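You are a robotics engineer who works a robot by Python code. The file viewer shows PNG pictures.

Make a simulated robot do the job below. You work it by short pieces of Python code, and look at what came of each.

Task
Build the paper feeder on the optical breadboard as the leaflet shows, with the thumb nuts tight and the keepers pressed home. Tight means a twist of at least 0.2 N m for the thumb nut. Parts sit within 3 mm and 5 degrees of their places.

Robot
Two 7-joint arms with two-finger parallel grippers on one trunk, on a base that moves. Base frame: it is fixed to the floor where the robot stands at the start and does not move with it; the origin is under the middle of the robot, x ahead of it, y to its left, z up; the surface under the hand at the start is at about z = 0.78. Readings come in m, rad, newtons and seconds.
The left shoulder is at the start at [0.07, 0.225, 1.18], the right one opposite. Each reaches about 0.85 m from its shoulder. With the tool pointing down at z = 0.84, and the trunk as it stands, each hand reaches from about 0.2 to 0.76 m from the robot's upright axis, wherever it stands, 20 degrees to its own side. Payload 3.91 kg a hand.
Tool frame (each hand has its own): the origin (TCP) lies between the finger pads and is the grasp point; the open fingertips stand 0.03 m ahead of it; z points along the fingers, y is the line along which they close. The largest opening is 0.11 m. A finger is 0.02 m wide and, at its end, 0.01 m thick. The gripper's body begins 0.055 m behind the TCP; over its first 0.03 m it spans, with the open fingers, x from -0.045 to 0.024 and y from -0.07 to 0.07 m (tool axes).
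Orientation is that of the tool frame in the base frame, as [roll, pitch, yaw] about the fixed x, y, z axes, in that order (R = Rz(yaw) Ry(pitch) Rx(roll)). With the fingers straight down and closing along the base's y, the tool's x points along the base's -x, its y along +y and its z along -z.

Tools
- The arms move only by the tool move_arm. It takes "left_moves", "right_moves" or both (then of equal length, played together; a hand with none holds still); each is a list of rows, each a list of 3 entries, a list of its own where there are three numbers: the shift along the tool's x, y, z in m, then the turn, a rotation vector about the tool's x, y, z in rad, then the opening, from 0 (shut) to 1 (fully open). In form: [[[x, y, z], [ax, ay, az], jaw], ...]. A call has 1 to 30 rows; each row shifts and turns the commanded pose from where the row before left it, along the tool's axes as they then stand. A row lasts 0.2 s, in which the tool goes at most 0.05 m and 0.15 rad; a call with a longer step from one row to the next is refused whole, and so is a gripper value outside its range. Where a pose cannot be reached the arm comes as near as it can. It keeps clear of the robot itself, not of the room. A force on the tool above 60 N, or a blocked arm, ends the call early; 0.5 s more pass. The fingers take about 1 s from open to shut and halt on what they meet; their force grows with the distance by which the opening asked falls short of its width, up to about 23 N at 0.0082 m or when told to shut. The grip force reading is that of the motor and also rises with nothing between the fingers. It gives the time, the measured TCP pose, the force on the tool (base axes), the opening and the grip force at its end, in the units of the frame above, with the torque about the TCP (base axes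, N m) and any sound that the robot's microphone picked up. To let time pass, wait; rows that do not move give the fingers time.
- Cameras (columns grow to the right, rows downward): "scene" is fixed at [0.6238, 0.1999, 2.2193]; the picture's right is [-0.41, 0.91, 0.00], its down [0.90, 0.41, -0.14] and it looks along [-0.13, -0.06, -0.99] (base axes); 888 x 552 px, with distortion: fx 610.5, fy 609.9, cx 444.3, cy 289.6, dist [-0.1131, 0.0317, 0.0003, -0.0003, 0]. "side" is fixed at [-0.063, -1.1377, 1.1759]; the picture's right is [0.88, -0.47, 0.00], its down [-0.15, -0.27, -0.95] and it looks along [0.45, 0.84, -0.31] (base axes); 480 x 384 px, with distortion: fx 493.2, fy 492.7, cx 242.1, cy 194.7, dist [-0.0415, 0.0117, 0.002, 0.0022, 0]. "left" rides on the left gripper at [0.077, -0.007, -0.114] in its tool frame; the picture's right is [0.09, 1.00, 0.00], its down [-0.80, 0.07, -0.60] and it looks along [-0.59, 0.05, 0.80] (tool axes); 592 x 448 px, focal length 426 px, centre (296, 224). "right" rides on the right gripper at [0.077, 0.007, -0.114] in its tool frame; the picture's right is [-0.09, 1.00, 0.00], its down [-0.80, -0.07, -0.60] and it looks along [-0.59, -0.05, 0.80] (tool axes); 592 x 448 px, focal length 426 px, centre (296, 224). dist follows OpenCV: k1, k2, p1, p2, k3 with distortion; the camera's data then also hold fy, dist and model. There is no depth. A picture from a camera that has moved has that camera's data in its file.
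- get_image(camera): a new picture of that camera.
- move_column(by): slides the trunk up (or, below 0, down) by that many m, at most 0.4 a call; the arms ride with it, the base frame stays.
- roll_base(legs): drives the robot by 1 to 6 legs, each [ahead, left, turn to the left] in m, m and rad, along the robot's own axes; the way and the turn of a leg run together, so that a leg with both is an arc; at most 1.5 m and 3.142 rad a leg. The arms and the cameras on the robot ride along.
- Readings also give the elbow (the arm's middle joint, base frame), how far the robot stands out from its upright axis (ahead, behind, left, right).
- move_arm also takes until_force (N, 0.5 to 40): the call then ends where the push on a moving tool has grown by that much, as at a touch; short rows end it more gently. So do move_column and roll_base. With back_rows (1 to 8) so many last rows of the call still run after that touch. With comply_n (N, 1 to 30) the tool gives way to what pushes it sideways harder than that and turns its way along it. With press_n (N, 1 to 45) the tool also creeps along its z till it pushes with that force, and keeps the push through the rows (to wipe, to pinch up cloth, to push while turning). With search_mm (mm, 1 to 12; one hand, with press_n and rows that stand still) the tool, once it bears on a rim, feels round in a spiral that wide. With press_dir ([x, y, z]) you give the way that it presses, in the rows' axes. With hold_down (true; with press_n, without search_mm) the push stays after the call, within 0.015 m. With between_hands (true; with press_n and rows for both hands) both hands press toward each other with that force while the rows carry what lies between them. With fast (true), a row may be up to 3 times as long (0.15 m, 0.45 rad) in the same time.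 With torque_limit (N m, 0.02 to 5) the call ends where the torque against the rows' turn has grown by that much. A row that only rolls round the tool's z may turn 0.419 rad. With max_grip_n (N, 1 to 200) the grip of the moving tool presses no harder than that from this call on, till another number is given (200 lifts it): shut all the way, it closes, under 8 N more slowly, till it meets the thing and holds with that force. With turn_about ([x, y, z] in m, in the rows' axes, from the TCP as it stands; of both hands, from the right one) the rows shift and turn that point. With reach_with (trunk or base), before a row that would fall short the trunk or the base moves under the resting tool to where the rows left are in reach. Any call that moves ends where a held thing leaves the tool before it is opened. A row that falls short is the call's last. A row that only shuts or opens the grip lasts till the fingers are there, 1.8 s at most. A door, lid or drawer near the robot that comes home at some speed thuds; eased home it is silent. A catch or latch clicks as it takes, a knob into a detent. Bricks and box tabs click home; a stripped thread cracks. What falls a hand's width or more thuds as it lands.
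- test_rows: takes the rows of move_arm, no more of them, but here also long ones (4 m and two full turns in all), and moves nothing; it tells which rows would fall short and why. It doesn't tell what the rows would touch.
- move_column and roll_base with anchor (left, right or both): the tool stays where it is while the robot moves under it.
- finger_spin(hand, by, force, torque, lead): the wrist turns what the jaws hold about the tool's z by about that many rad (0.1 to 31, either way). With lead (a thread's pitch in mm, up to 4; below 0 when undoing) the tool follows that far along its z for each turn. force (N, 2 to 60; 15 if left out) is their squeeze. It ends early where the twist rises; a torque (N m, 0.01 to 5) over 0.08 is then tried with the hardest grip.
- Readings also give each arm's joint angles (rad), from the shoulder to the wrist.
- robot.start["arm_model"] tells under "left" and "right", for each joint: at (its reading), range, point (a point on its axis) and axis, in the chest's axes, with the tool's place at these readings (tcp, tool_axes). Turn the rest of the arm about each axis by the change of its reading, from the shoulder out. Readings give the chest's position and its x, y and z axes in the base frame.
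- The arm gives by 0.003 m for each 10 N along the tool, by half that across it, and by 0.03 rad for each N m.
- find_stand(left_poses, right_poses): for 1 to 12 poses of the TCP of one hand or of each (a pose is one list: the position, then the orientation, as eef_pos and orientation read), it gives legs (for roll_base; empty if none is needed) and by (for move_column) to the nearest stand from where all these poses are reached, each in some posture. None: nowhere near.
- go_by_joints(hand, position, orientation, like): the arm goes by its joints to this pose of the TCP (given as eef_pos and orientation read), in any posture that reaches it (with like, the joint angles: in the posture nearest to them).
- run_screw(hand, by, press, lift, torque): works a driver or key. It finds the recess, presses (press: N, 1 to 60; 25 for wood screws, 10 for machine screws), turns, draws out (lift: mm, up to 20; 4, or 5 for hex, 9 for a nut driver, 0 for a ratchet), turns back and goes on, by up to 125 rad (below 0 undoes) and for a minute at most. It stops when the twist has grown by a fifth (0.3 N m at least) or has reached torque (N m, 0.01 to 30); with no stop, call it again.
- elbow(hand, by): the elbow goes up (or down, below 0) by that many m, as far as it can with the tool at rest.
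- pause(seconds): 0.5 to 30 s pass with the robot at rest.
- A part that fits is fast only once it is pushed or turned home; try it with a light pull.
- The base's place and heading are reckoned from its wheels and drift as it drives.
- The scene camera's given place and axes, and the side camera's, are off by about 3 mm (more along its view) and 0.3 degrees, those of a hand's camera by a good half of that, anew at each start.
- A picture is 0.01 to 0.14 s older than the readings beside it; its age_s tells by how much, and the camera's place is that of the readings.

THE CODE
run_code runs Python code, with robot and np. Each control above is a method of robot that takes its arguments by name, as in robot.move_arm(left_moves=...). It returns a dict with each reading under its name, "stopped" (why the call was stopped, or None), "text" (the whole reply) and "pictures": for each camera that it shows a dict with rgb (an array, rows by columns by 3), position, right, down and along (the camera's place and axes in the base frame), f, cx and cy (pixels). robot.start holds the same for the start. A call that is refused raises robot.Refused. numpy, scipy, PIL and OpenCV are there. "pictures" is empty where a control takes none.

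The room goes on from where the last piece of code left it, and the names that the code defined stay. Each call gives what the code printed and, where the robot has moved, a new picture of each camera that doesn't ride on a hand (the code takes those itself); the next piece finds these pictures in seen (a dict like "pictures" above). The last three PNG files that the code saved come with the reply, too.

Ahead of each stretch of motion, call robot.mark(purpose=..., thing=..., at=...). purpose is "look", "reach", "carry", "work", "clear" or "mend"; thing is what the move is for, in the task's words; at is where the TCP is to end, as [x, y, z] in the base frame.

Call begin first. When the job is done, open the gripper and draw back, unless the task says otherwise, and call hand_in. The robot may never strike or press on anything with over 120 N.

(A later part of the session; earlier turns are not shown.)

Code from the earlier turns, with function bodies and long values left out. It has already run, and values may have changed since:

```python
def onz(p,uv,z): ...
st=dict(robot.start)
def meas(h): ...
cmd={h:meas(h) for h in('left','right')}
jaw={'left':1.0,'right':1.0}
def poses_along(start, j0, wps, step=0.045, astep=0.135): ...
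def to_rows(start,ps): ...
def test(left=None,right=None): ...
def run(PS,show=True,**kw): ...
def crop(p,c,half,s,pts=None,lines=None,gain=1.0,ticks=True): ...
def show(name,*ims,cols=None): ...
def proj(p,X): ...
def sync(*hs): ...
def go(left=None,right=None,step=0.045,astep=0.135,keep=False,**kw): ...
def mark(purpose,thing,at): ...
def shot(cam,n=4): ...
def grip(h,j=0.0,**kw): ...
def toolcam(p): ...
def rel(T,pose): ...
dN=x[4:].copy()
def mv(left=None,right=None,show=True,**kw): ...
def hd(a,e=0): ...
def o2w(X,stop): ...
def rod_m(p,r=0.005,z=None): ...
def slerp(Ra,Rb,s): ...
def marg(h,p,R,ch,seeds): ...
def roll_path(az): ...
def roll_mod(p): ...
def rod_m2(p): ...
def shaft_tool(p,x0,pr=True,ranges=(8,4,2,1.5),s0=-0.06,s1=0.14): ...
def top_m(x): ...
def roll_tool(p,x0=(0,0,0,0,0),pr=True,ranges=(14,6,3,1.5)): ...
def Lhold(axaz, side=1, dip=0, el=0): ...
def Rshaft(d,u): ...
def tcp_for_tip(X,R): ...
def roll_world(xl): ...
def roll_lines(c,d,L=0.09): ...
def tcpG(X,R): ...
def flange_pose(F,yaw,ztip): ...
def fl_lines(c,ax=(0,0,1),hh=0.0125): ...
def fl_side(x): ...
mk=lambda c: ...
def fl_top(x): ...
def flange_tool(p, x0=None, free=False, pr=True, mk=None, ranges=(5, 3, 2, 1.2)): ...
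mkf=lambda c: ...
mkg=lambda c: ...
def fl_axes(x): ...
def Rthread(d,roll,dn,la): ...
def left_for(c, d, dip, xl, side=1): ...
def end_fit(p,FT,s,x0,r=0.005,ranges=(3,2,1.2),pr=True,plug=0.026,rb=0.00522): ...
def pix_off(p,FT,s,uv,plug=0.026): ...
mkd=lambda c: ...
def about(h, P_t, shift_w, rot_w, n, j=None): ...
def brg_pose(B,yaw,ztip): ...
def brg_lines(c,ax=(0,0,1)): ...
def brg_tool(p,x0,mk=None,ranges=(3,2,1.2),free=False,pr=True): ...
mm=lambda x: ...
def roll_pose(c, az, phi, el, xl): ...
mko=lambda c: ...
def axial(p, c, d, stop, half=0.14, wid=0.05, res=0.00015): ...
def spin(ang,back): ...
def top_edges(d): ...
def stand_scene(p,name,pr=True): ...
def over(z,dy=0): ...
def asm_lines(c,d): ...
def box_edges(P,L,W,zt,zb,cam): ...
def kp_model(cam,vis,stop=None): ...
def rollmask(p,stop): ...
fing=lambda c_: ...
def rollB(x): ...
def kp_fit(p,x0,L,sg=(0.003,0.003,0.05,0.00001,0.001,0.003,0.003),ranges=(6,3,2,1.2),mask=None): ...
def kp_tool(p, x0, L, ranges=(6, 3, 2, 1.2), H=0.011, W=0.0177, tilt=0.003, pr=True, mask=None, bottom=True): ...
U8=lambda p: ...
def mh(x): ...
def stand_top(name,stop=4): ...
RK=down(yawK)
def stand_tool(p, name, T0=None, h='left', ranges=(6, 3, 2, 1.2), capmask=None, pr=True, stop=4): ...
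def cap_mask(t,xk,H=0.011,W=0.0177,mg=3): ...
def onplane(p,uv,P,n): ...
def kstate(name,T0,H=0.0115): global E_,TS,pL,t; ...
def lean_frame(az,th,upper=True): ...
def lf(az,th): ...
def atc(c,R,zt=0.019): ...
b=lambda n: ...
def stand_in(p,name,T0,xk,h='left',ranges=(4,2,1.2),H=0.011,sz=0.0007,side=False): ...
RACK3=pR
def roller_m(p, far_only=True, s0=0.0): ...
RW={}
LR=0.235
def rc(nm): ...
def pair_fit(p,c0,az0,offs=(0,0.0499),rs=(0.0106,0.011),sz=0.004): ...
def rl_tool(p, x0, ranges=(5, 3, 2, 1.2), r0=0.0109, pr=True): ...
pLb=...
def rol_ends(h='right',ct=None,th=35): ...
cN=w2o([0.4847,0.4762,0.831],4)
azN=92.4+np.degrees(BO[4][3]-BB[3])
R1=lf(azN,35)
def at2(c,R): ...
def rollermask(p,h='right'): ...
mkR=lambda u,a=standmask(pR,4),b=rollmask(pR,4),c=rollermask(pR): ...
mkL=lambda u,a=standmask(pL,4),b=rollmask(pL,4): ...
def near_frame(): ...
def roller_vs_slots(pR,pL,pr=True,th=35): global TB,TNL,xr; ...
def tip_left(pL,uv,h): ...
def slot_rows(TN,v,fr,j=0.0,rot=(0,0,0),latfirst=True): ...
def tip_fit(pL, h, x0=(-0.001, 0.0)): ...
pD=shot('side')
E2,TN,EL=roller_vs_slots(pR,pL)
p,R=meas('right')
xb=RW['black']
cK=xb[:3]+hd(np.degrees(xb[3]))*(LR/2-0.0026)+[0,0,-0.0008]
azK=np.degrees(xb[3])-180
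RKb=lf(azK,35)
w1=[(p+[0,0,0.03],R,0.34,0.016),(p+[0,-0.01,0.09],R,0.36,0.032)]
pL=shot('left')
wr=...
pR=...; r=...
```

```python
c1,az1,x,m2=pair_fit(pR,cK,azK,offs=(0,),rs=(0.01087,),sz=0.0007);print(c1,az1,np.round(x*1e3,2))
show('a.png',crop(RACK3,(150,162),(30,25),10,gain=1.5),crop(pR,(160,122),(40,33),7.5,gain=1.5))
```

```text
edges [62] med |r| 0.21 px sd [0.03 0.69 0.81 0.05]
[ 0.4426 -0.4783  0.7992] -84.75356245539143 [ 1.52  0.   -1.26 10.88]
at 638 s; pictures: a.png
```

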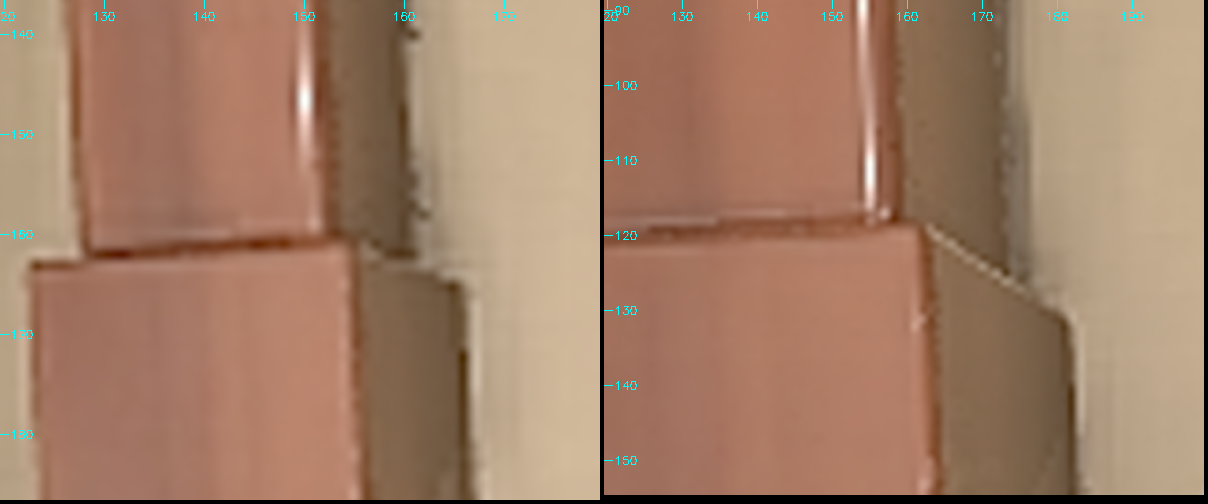

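```python
A=onz(RACK3,(166.0,165.0),0.7805);B=onz(pR,(181.8,131.0),0.7805);print(A,B,(B-A)@hd(azK),(B-A)@hd(azK+90))
A2=onz(RACK3,(155.2,160.8),0.8025);B2=onz(pR,(162,118.8),0.8025);print(A2,B2,(B2-A2)@hd(azK),(B2-A2)@hd(azK+90))
dax=((B-A)@hd(azK)+(B2-A2)@hd(azK))/2
c1=c1+hd(azK)*(dax-0.0026); p,R=meas('right'); print((c1-p)@R)
s=(c1-p)@R-[0,0,0.020]
r=mv(right=[[list(s*0.6+[0,0.3*s[1],0]),[0,0,0],0.34],[list(s*0.4-[0,0.3*s[1],0]),[0,0,0],0.29]],until_force=4)
pR=shot('right')
c2,az2,x,m2=pair_fit(pR,c1,az1,offs=(0,),rs=(0.01087,),sz=0.0007);print(c2,az2,np.round(x*1e3,2))
p,R=meas('right');ct=(c2-p)@R;print('tool az',np.degrees(np.arctan2(-R[0,1],R[1,1])),'centre in tool',ct,'axis crosses x_t=0 at z_t',ct[2]-ct[0]*np.tan(np.radians(35)))
uv=proj(pR,B2);uvb=proj(pR,B);print(uv,uvb)
show('a.png',crop(pR,uv,(40,33),10,gain=1.5,pts=[B,B2]))
```

```text
[ 0.4977 -0.4971  0.7805] [ 0.4969 -0.4977  0.7805] 0.0004848524813837265 -0.000820493841367252
[ 0.4976 -0.4977  0.8025] [ 0.4974 -0.4981  0.8025] 0.0003713460170162496 -0.0002277849840836351
[-0.0098  0.0011  0.0288]
t=638.4 stopped=None
  left [0.4799 0.6673 0.9738] err mm [ 0.1  0.1 -0.1] deg [0. 0. 0.] F [-0.3, 0.1, -0.1] M [-0.01, -0.01, 0.0] w 0.0371 gf 22.5 q [ 1.96  1.29 -2.14  1.4  -1.34  0.57 -3.  ]
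  right [ 0.4409 -0.4648  0.8136] err mm [-0.4 -0.2 -1.9] deg [0.05 0.05 0.02] F [-0.7, 0.3, -0.3] M [-0.05, 0.0, 0.02] w 0.0323 gf 0.1 q [ 1.31  1.31 -1.96  1.18 -0.85 -0.44 -0.15]
  > right joints allow a turn about the tool's z of: [3.316, -2.967]
edges [56] med |r| 0.20 px sd [0.03 0.69 0.85 0.05]
[ 0.4427 -0.4761  0.7992] -84.7149415957316 [ 0.31  0.01  0.67 10.9 ]
tool az 95.56558477521642 centre in tool [ 0.001  -0.0007  0.0183] axis crosses x_t=0 at z_t 0.01760349408472328
[146.2494 103.047 ] [169.2953 118.2894]
at 638 s; pictures: scene, side, a.png
```

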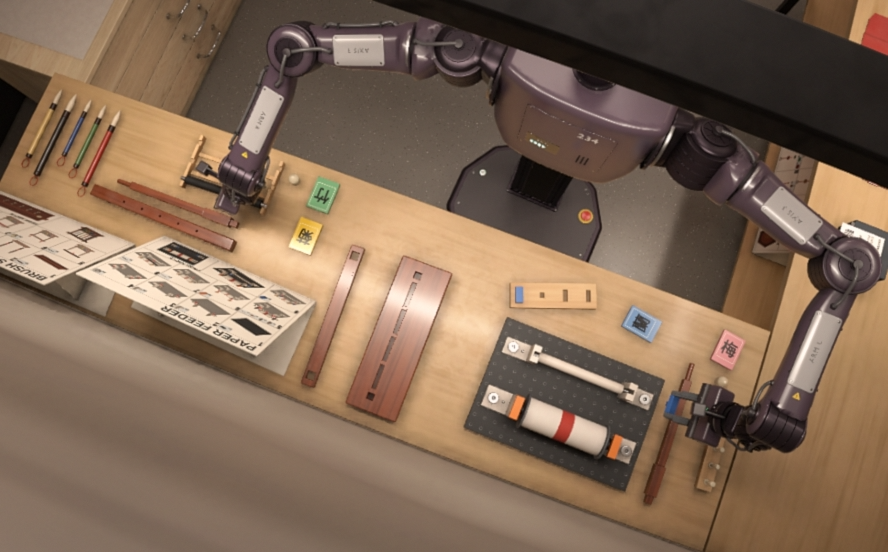

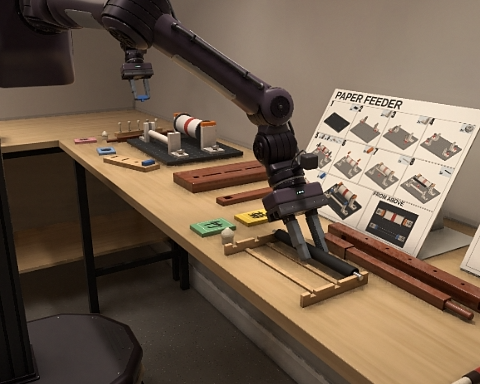

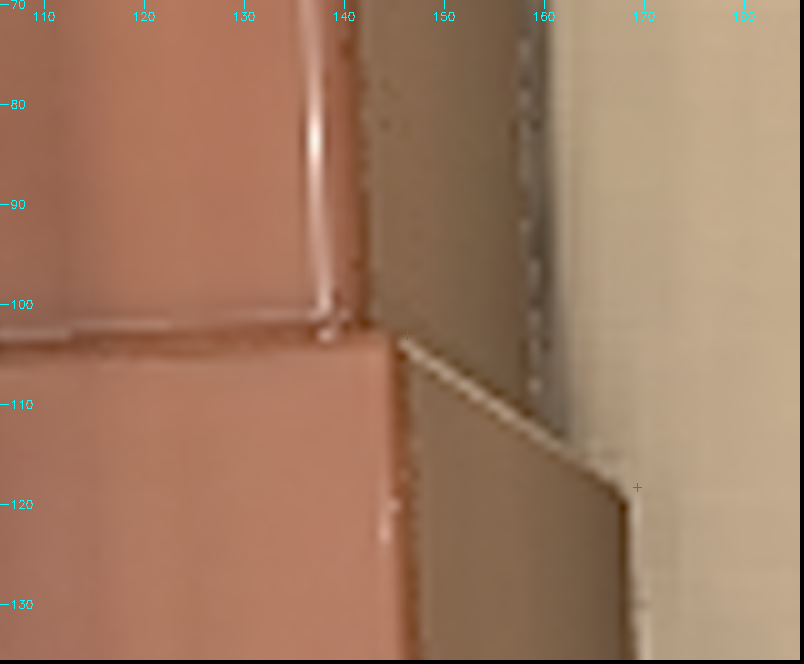

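```python
r=grip('right',0.0)
p,R=meas('right'); CT=(c2-p)@R; CT[1]=0; CT=CT+0.001*np.array([np.cos(np.radians(35)),0,np.sin(np.radians(35))]); print(CT)
dK=hd(az2)@R; print('lean in tool',np.degrees(np.arctan2(dK[2],dK[0])))
sync();c0=p+R@CT
wr=[(p+[0,0,0.012],R,0.0,0.006),(p+[0,0,0.05],R,0.0,0.02),(at2([0.44,-0.44,0.925],lf(-78,35)),lf(-78,35),0.0),(at2([0.46,-0.24,0.95],lf(-38,35)),lf(-38,35),0.0),(at2([0.52,0.05,0.95],lf(15,35)),lf(15,35),0.0),(at2([0.515,0.33,0.95],lf(68,35)),lf(68,35),0.0),
    (at2([cN[0],cN[1]-0.015,0.93],R1),R1,0.0,0.035),(at2([cN[0]+0.001,cN[1]-0.001,0.888],R1),R1,0.0,0.015)]
r=test(right=wr)
if 'every row' in r['text'] and st['right_grip_width']>0.017:
    mark('carry','black roller',at2([cN[0],cN[1],0.8565],R1))
    r=go(right=wr)
    pL=shot('left');pR=shot('right');pS=shot('scene')
    E2,TN,EL=roller_vs_slots(pR,pL)
    show('a.png',crop(pL,(306,35),(45,35),11,gain=1.2))
```

```text
t=638.9 stopped=None
  left [0.4797 0.6672 0.9739] err mm [-0.1  0.   0. ] deg [0. 0. 0.] F [-0.3, 0.0, -1.1] M [0.01, 0.01, -0.01] w 0.0371 gf 22.7 q [ 1.96  1.29 -2.14  1.4  -1.33  0.57 -3.  ]
  right [ 0.4409 -0.4646  0.8139] err mm [-0.4  0.  -1.6] deg [0.15 0.26 0.  ] F [-0.5, -0.4, 1.4] M [0.02, 0.05, -0.01] w 0.0212 gf 22.4 q [ 1.31  1.3  -1.96  1.18 -0.85 -0.44 -0.15]
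  > right joints allow a turn about the tool's z of: [3.316, -2.967]
[0.0019 0.     0.0192]
lean in tool 35.065947540749285
every row is in reach
t=647.7 stopped=None
  left [0.4819 0.6705 0.9734] err mm [ 2.2  3.3 -0.5] deg [0. 0. 0.] F [0.8, -0.7, 0.9] M [0.01, -0.02, 0.02] w 0.0371 gf 23.0 q [ 1.99  1.3  -2.15  1.41 -1.34  0.56 -3.  ]
  right [0.494  0.4699 0.9039] err mm [4.3 4.1 1.2] deg [-0.09 -0.36 -0.12] F [0.7, -0.8, -2.3] M [-0.01, 0.04, 0.0] w 0.0212 gf 23.2 q [ 1.48 -0.12 -1.86  1.18 -0.68  0.18 -1.8 ]
  > right joints allow a turn about the tool's z of: [4.363, -1.745]
holes 20 free z [0.5635 0.4801 0.798  0.0421] rms 0.07 | fixed z [0.5635 0.4801 0.7981 0.0421] rms 0.08
edges [47] med |r| 0.20 px sd [0.08 1.94 0.02]
held y 0.16 yaw 0.28 r 10.84
right cam: ends in slot frame (x,y,z over top) mm [[5.1, -116.0, 20.3], [6.9, 119.0, 19.9]]
edges [78] med |r| 0.22 px sd [0.06 0.14 0.6  2.07 1.5  2.57]
at 648 s; pictures: scene, side, a.png
```

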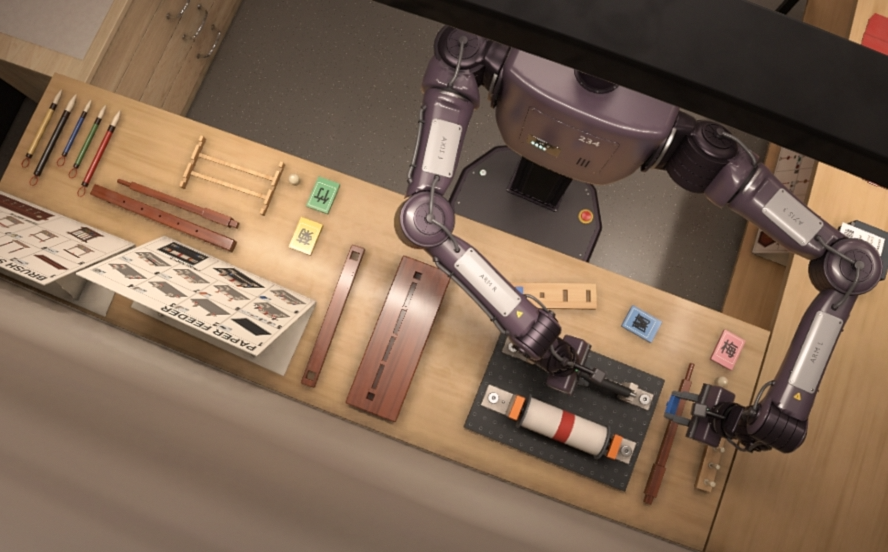

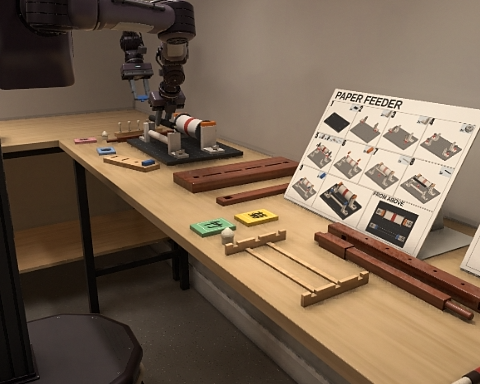

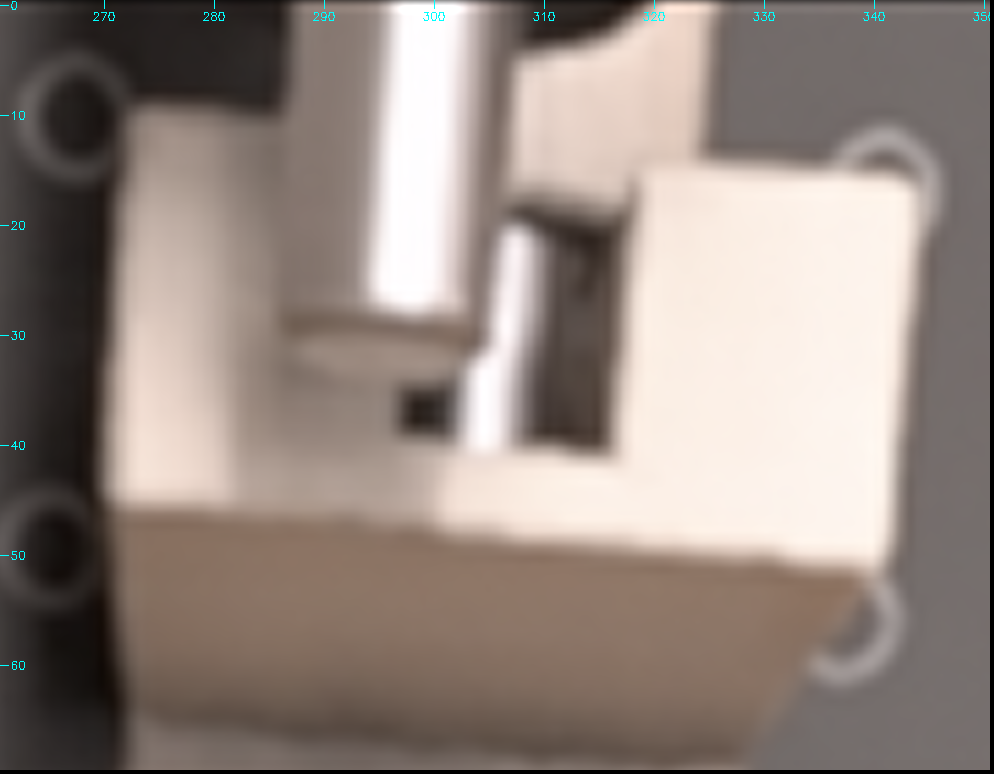

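```python
v=tip_left(pL,(295.0,31.7),E2[1,2])
dy=-0.0012-v[0]
r=mv(right=slot_rows(TN,[-0.0048,dy,-0.0115],[0.4,0.6],rot=(0,0,0.005)),until_force=4)
pL=shot('left');pR=shot('right')
E2,TN,EL=roller_vs_slots(pR,pL)
show('a.png',crop(pL,(306,30),(35,25),14,gain=1.2))
```

```text
left cam: tip beyond pocket back 1.19 mm, toward +x 6.45 mm (h=19.9)
t=648.8 stopped=None
  left [0.4819 0.6706 0.9733] err mm [ 0.   0.1 -0.1] deg [0. 0. 0.] F [-0.5, 1.2, -0.5] M [0.01, -0.02, 0.0] w 0.0371 gf 23.1 q [ 1.99  1.3  -2.15  1.41 -1.34  0.56 -3.  ]
  right [0.4883 0.4658 0.8949] err mm [-1.  -1.5  2.5] deg [-0.   -0.   -0.29] F [1.0, 0.8, -1.7] M [0.0, 0.02, -0.01] w 0.0212 gf 23.0 q [ 1.47 -0.11 -1.87  1.2  -0.67  0.16 -1.8 ]
  > right joints allow a turn about the tool's z of: [4.363, -1.745]
holes 20 free z [0.563  0.4812 0.7985 0.041 ] rms 0.06 | fixed z [0.5631 0.4813 0.7981 0.041 ] rms 0.23
edges [47] med |r| 0.20 px sd [0.08 1.91 0.02]
held y 0.16 yaw 0.28 r 10.84
right cam: ends in slot frame (x,y,z over top) mm [[-0.9, -118.9, 9.7], [0.9, 116.1, 9.3]]
edges [80] med |r| 0.18 px sd [0.06 0.13 0.55 1.86 1.79 2.85]
at 649 s; pictures: scene, side, a.png
```

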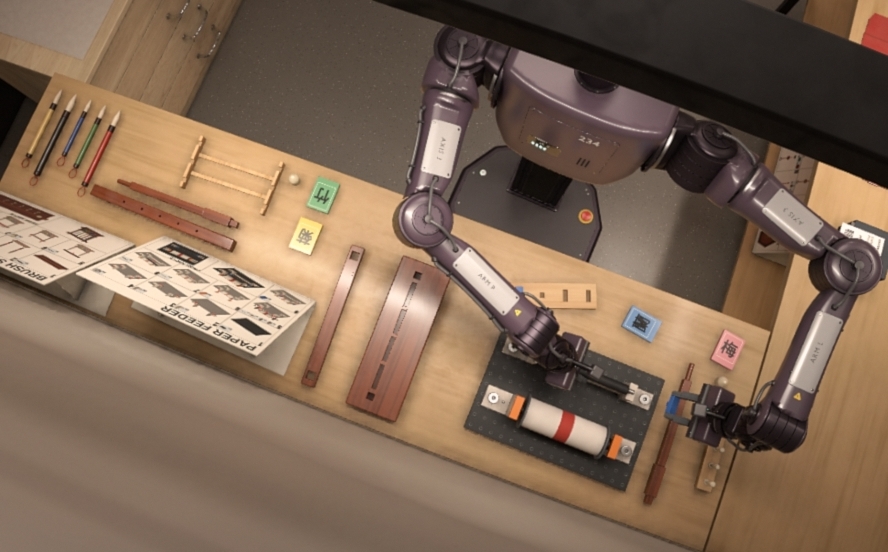

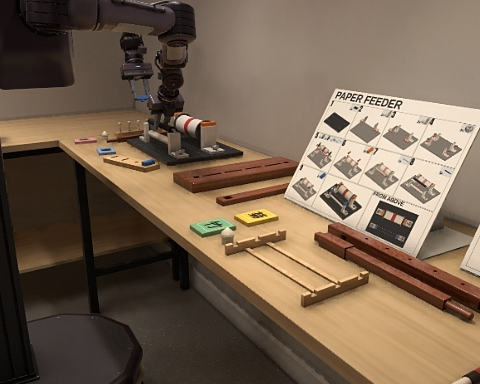

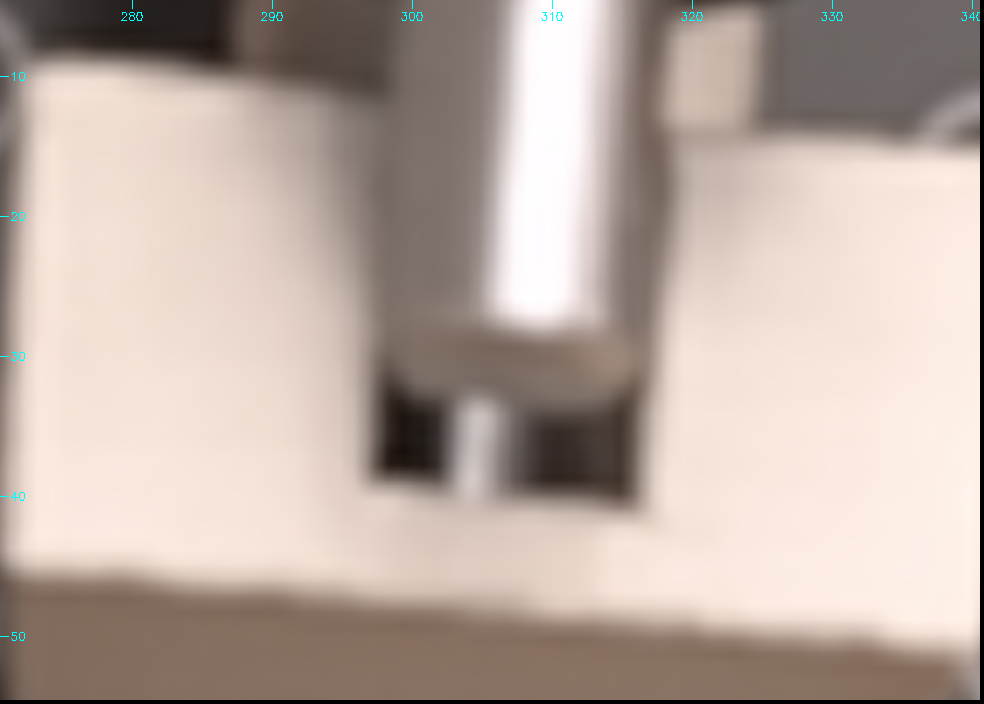

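```python
v=tip_left(pL,(306.6,31.5),E2[1,2])
r=mv(right=slot_rows(TN,[0.0,-0.0009-v[0],-0.030],[0.07,0.13,0.2,0.2,0.14,0.13,0.13],rot=(0,0,0.003)),until_force=5)
pL=shot('left');pR=shot('right');pD=shot('side')
E2,TN,EL=roller_vs_slots(pR,pL)
show('a.png',crop(pL,(306,40),(50,40),8,gain=1.2),crop(pD,proj(pD,o2w(cN,4)+[0,0,0.03]),(40,40),8,gain=1.3))
```

```text
left cam: tip beyond pocket back -1.80 mm, toward +x 0.64 mm (h=9.3)
t=650.8 stopped=stopped in row 7 (right hand): the force on the tool changed by as much as was asked; the commanded pose now lies on the row's line, as far along as the tool got
  left [0.482  0.6705 0.9733] err mm [ 0.1 -0.1  0. ] deg [0. 0. 0.] F [0.6, 0.4, 0.2] M [0.02, 0.02, -0.01] w 0.0371 gf 22.7 q [ 1.99  1.3  -2.15  1.41 -1.34  0.56 -3.  ]
  right [0.488  0.4642 0.8694] err mm [-0.2 -2.5  4.5] deg [0.39 0.16 0.21] F [0.8, 2.2, -2.6] M [0.02, -0.02, -0.07] w 0.0212 gf 22.7 q [ 1.42 -0.12 -1.9   1.15 -0.63  0.16 -1.83]
  > right joints allow a turn about the tool's z of: [4.014, -1.745]
  > stopped in row 7 (right hand): the force on the tool changed by as much as was asked; the commanded pose now lies on the row's line, as far along as the tool got
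holes 18 free z [0.5641 0.4824 0.7974 0.043 ] rms 0.07 | fixed z [0.5639 0.4823 0.7981 0.043 ] rms 0.45
edges [45] med |r| 0.19 px sd [0.08 2.05 0.03]
held y 0.18 yaw 0.22 r 10.82
right cam: ends in slot frame (x,y,z over top) mm [[-0.1, -119.1, -14.1], [-0.1, 115.9, -12.8]]
edges [80] med |r| 0.19 px sd [0.06 0.13 0.54 1.93 2.1  2.86]
at 651 s; pictures: scene, side, a.png
```

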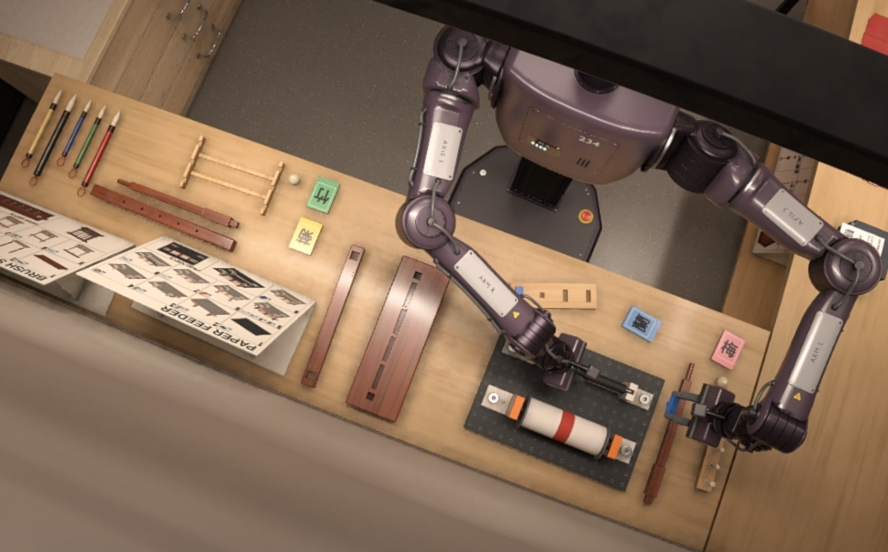

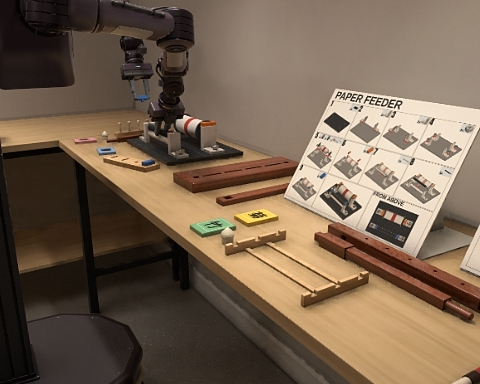

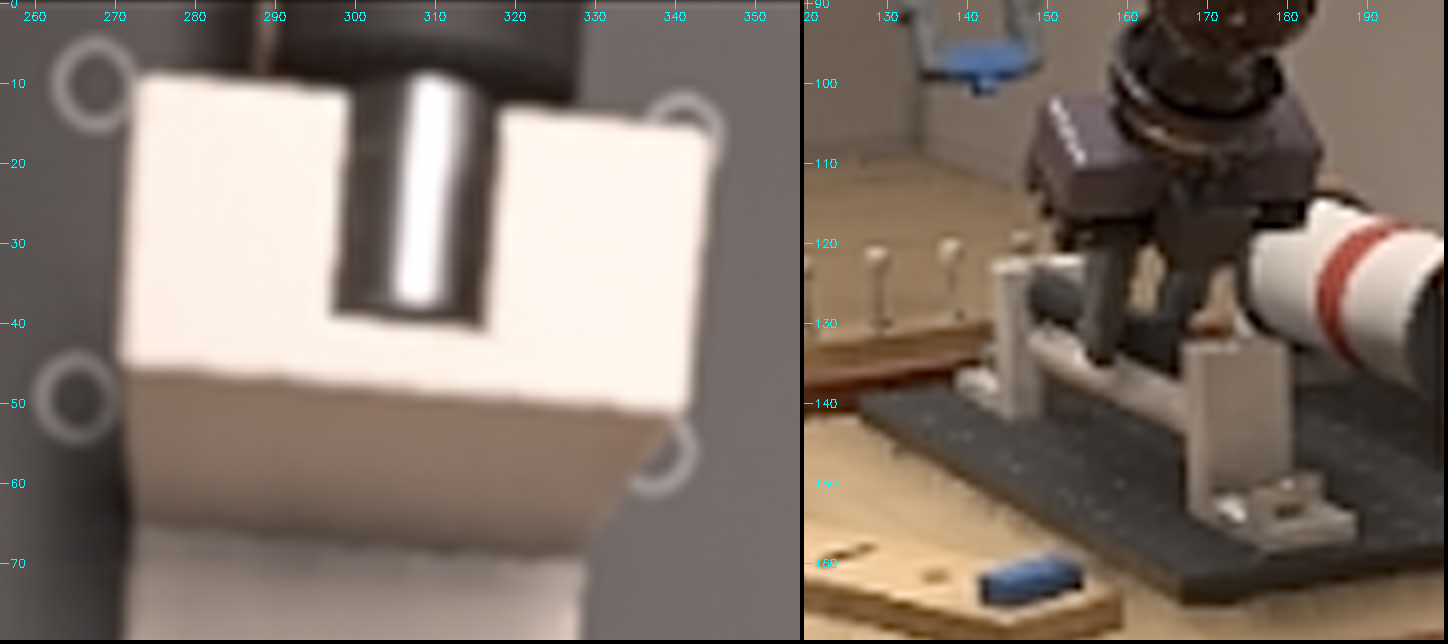

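```python
p,R=meas('right')
mark('clear','black roller',[0.44,-0.08,1.0])
r=mv(right=[[[0,0,0],[0,0,0],0.33]],show=False)
xK=np.array([-0.0004,0.0003,0.0200,0,-0.008,-0.003])
x_,t,m=kp_tool(pL,xK,0.0374,ranges=(2,1.2)); print(np.round(x_[:3]*1e3,2),np.degrees(x_[3:]))
cNL,innNL=stand_top('NL');print(cNL,TNL[0]-TNL[1][:,0]*(dN[7]-dN[2]/2))
tgt=cNL+innNL*0.001+[0,0,0.010+0.008+0.016]-RK@xK[:3]
sync();pl,Rl=meas('left')
wr=[(p+[0,-0.003,0.03],R,0.34,0.016),(p+[0,-0.04,0.085],R,0.36,0.04),((0.49,0.28,0.975),lf(62,35),0.38),((0.48,0.08,0.99),lf(25,32),0.4),((0.44,-0.08,1.0),lf(5,25),0.4)]
PSr=poses_along(cmd['right'],jaw['right'],wr)
PSl=[(pl,Rl,0.0)]*6+poses_along(cmd['left'],0.0,[(tgt+[0,0.012,0.016],RK,0.0,0.02),(tgt,RK,0.0,0.008)],astep=0.08)
print(len(PSr),len(PSl));n=max(len(PSr),len(PSl));PS={'right':PSr+[PSr[-1]]*(n-len(PSr)),'left':PSl+[PSl[-1]]*(n-len(PSl))}
r=robot.test_rows(**{h+'_moves':to_rows(cmd[h],PS[h]) for h in PS});print(r['text'])
if 'every row' in r['text']:
    run({h:PS[h][:5] for h in ['right']},show=False)
    mark('carry','blue keeper',cNL+[0,0,0.010]-RK@xK[:3])
    r=run({h:PS[h][5:] for h in PS})
    pL=shot('left');pS=shot('scene')
    c,inn=stand_top('NL'); T0=rel((c,np.c_[-inn,np.cross([0,0,1],-inn),[0,0,1]]),pL['raw']['tool'])
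    TS,t,E_=stand_in(pL,'NL',T0,xK,sz=0.0012)
    show('a.png',crop(t,(300,125),(100,85),5.5,pts=np.r_[E_[0],m(xK)[0]],gain=1.3))
```

```text
edges [68] med |r| 0.20 px sd [0.15 0.07 0.29 2.97 2.55 2.96]
[-0.5   0.11 20.14] [ 0.0047 -0.4467 -0.2412]
[0.4834 0.5935 0.8699] [0.4832 0.5942 0.8716]
17 15
every row is in reach
t=656.9 stopped=None
  left [0.4838 0.5894 0.9241] err mm [ 0.  -2.7  0.2] deg [ 0.11  0.15 -0.12] F [0.3, 0.6, -0.6] M [-0.03, 0.02, -0.01] w 0.0371 gf 22.8 q [ 1.92  1.11 -2.17  1.74 -1.26  0.1  -2.51]
  right [ 0.4395 -0.0817  1.0013] err mm [-0.5 -1.7  1.3] deg [ 0.06 -0.32  0.23] F [0.8, 0.3, 0.9] M [0.0, -0.01, 0.02] w 0.0434 gf 0.1 q [ 1.78  1.55 -1.74  2.36 -1.25 -0.26 -0.88]
  > left joints allow a turn about the tool's z of: [0.524, -5.585]
  > right joints allow a turn about the tool's z of: [3.84, -2.094]
edges [38] med |r| 0.20 px sd [0.18 0.05 0.43 2.   2.   3.47]
stand - keeper (tool mm) [-1.61 -0.86 33.7 ] yaw -0.03
at 657 s; pictures: scene, side, a.png
```

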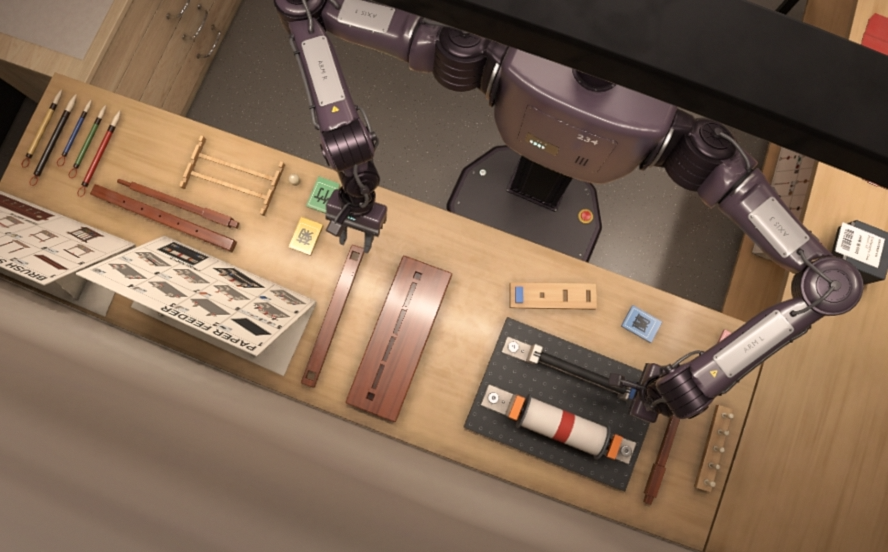

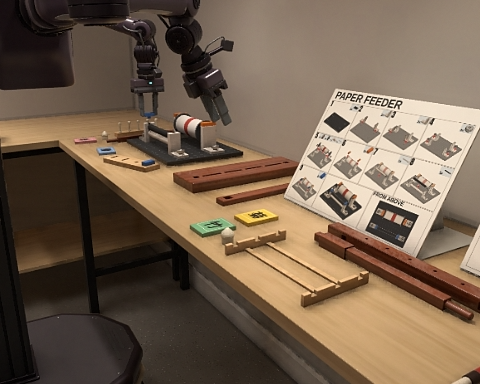

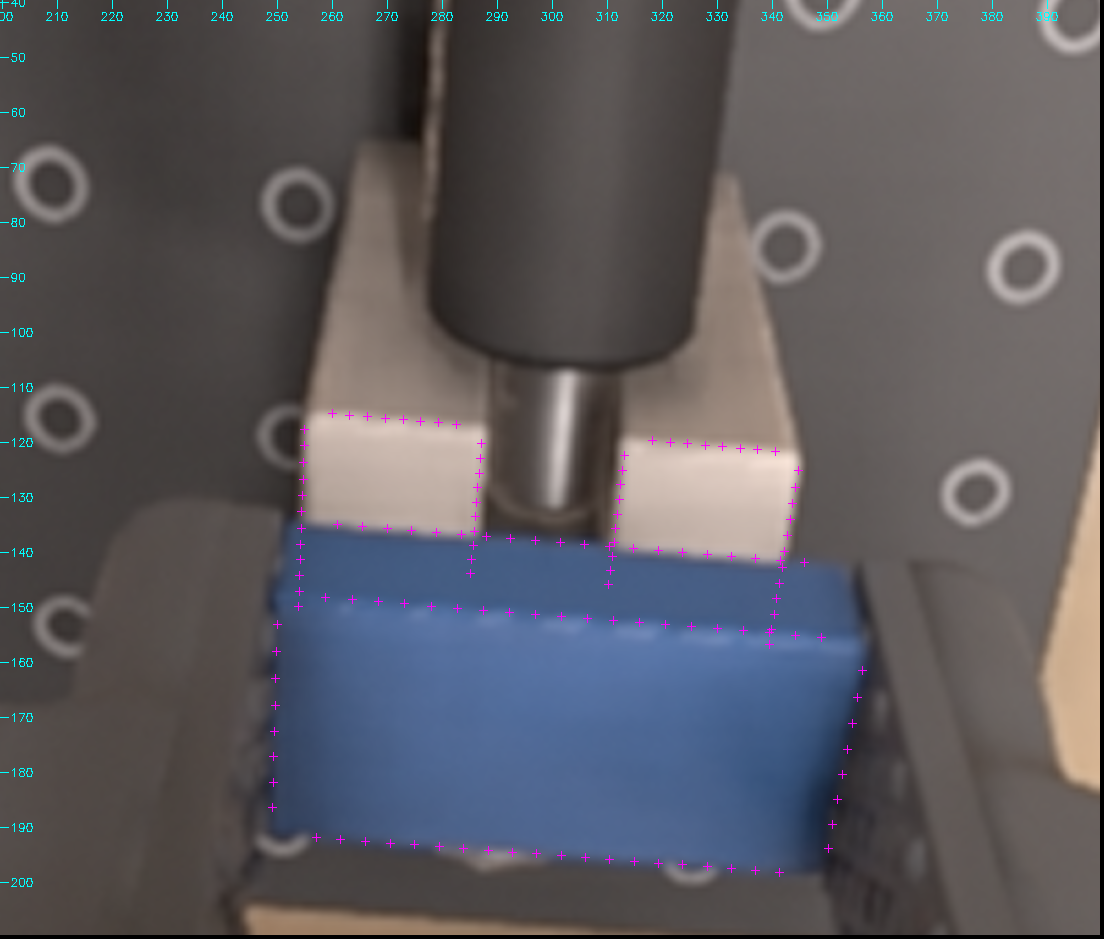

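```python
xK=np.array([-0.00045,0.0002,0.0201,0,-0.008,-0.003])
d=TS[0]-xK[:3]; s=np.array([d[0]+0.001,d[1]*0.8,d[2]-0.018-0.002])
p0=meas('left')[0]
r=mv(left=[[[s[0],s[1],s[2]*0.45],[0,0,0],0.0],[[0,0,s[2]*0.35],[0,0,0],0.0],[[0,0,s[2]*0.2],[0,0,0],0.0]],until_force=5)
s=(meas('left')[0]-p0)@meas('left')[1];print(s)
pL=shot('left')
TS,t,E_=stand_in(pL,'NL',(TS[0]-s,TS[1]),xK,side=True)
show('a.png',crop(t,(300,125),(95,75),6,pts=np.r_[E_[0],m(xK)[0]],gain=1.3))
```

```text
t=658.0 stopped=None
  left [0.4837 0.5911 0.9108] err mm [-0.7  1.1  0.3] deg [ 0.11  0.   -0.  ] F [0.6, 0.2, -0.6] M [0.01, 0.01, 0.0] w 0.0371 gf 23.3 q [ 1.88  1.1  -2.18  1.73 -1.23  0.09 -2.51]
  right [ 0.4393 -0.0818  1.0012] err mm [-0.2 -0.1 -0.1] deg [0. 0. 0.] F [0.3, -1.0, -0.5] M [0.0, 0.01, -0.01] w 0.0434 gf 0.1 q [ 1.78  1.55 -1.74  2.36 -1.25 -0.26 -0.88]
  > left joints allow a turn about the tool's z of: [0.524, -5.585]
[-0.0016 -0.      0.0133]
edges [51] med |r| 0.16 px sd [0.14 0.06 0.35 1.66 1.92 3.75]
stand - keeper (tool mm) [-1.86  0.52 22.63] yaw 0.00
at 658 s; pictures: scene, side, a.png
```

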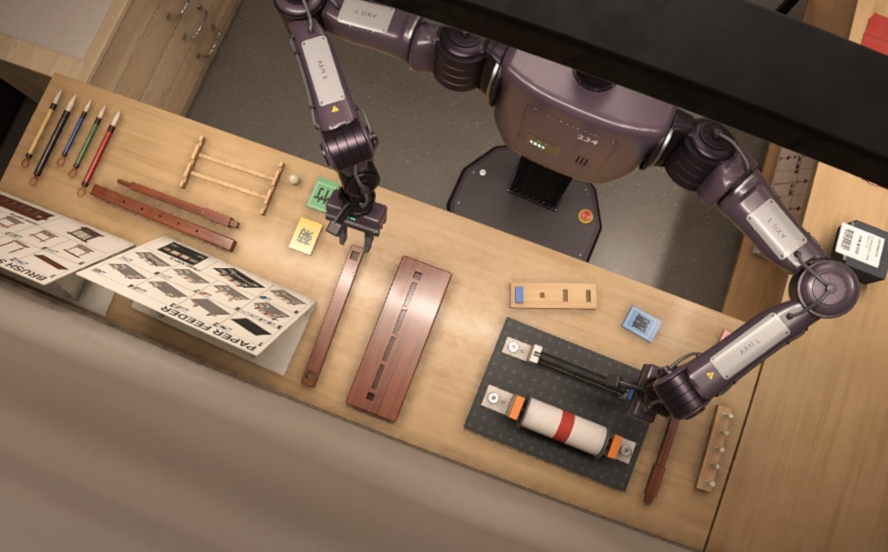

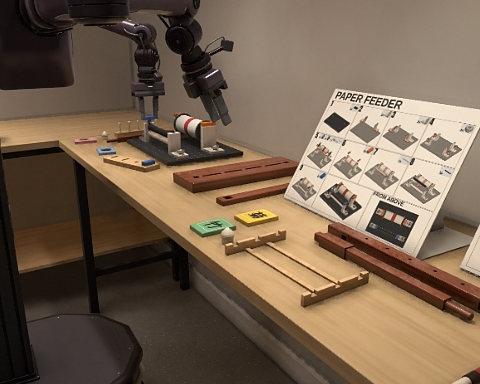

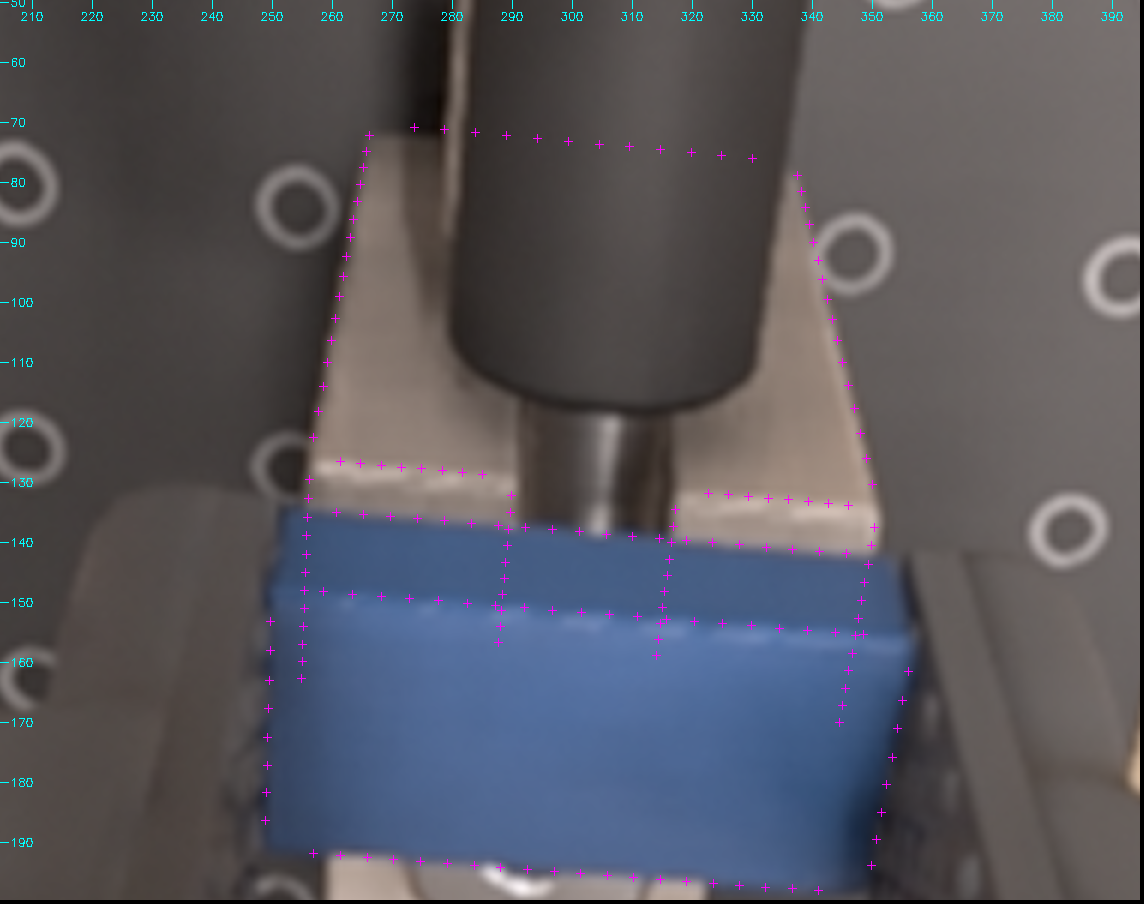

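```python
p0=meas('left')[0]
mark('work','blue keeper',p0-[0,0,0.011])
r=mv(left=[[[-0.0005,0.0004,0],[0,0,0],0.0]]+[[[0,0,0],[0,0,0],0.0]]*6,press_n=6)
s=(meas('left')[0]-p0)@meas('left')[1];print(s)
pL=shot('left');t=toolcam(pL['raw'])
show('a.png',crop(t,(300,125),(95,75),6,pts=m(xK)[0],gain=1.3))
```

```text
t=659.9 stopped=None
  left [0.4834 0.5931 0.9006] err mm [  0.1   1.5 -10.2] deg [-0.11 -0.06 -0.  ] F [-3.6, 3.3, 4.8] M [-0.06, -0.08, 0.0] w 0.0371 gf 23.0 q [ 1.86  1.09 -2.18  1.71 -1.2   0.08 -2.52]
  right [ 0.4395 -0.0805  1.0022] err mm [0.2 1.3 1. ] deg [0. 0. 0.] F [0.4, 0.4, 1.2] M [0.01, 0.01, -0.01] w 0.0434 gf 0.0 q [ 1.78  1.55 -1.74  2.36 -1.25 -0.26 -0.88]
  > left joints allow a turn about the tool's z of: [0.524, -5.585]
  > heard: snap
[-0.002   0.0002  0.0102]
at 660 s; pictures: scene, side, a.png
```

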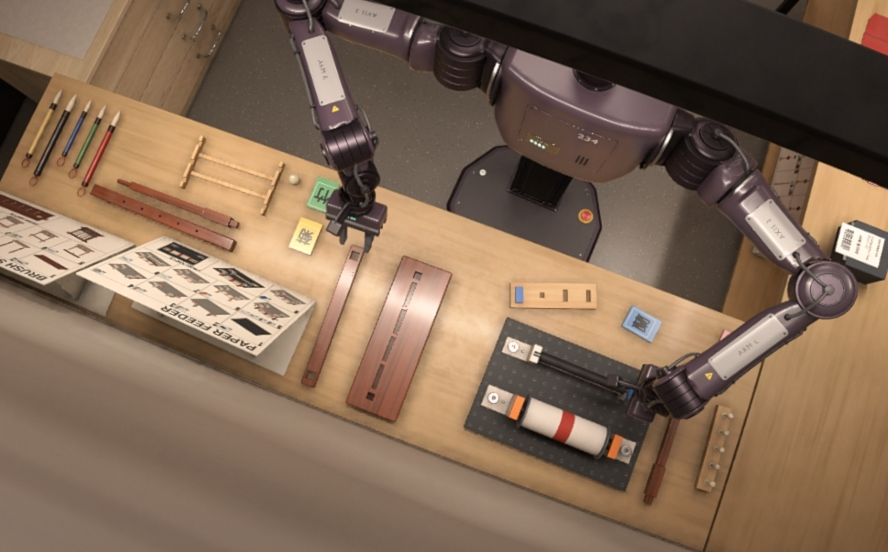

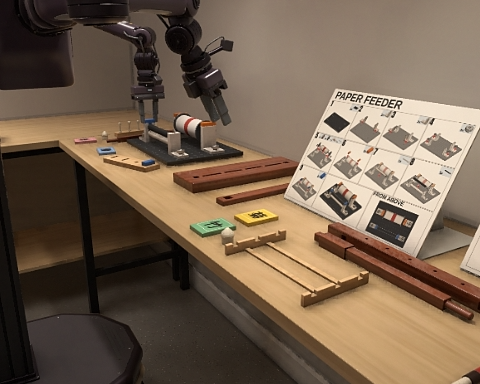

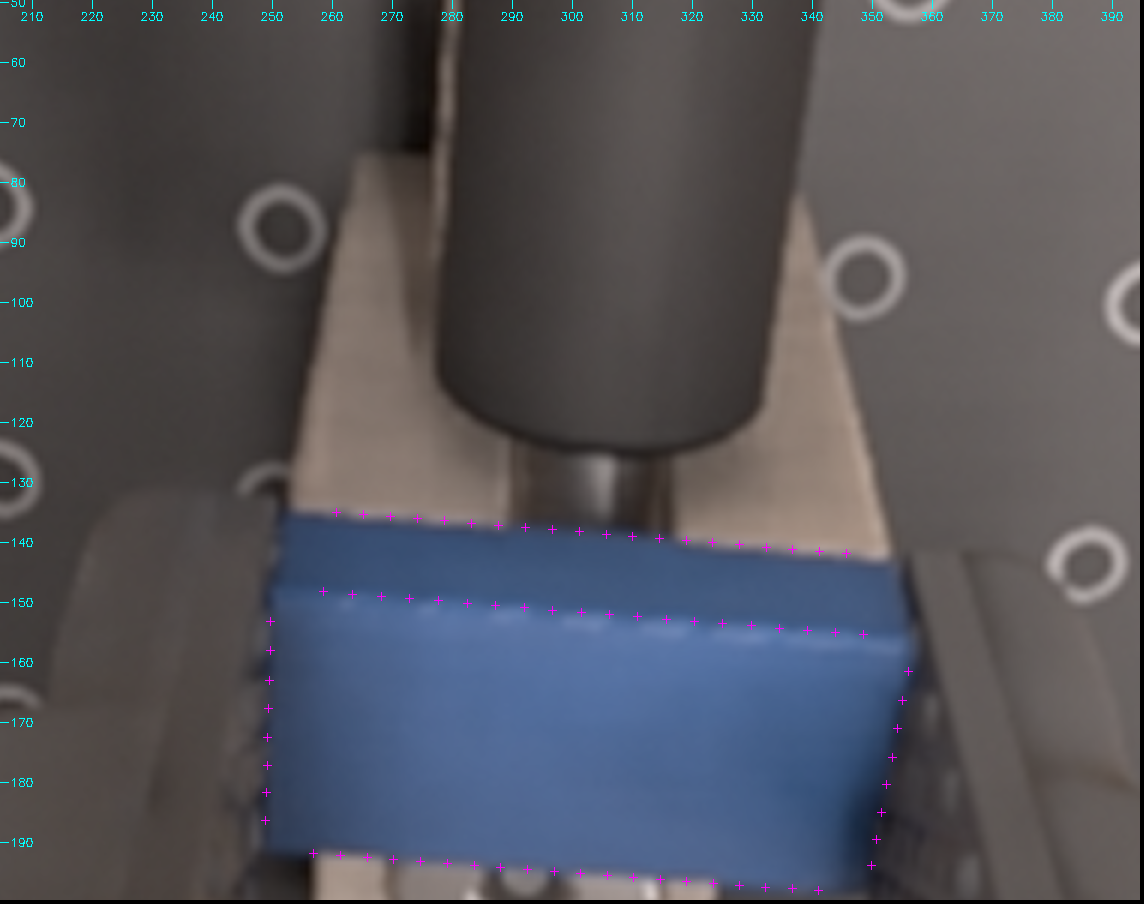

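```python
def home_check():
    p0=meas('left')[0]
    r=mv(left=[[[0,0,0],[0,0,0],0.0]]*3,press_n=14,show=False)
    F=st['left_wrist_force'][2];print('push',st['left_wrist_force'],'sank',(meas('left')[0]-p0)*1e3,[l for l in r['text'].split('\n') if 'heard' in l])
    p1=meas('left')[0]
    r=mv(left=[[[0,0,-0.003],[0,0,0],0.0]]*3+[[[0,0,0],[0,0,0],0.0]]*1,until_force=float(F+4))
    print('rose',(meas('left')[0]-p1)*1e3);return (meas('left')[0]-p1)[2]
rose=home_check()
pL=shot('left');t=toolcam(pL['raw'])
show('a.png',crop(t,(300,125),(95,75),5,pts=m(xK)[0],gain=1.3),crop(pLb,(300,50),(100,50),4,gain=1.2))
```

```text
push [-4.5, 5.2, 13.7] sank [0.  0.3 0. ] []
t=661.6 stopped=None
  left [0.4834 0.5936 0.9006] err mm [ 0.   0.2 -9. ] deg [-0.    0.13  0.  ] F [-1.2, 1.6, -8.0] M [-0.02, -0.12, 0.01] w 0.0371 gf 22.9 q [ 1.86  1.1  -2.18  1.72 -1.21  0.07 -2.52]
  right [ 0.4394 -0.081   1.0024] err mm [0.9 0.7 1.2] deg [-0.06  0.05 -0.02] F [0.0, -0.1, 0.2] M [0.01, 0.02, 0.0] w 0.0434 gf 0.1 q [ 1.78  1.55 -1.74  2.36 -1.25 -0.26 -0.88]
  > left joints allow a turn about the tool's z of: [0.524, -5.585]
rose [0.  0.2 0. ]
at 662 s; pictures: scene, side, a.png
```

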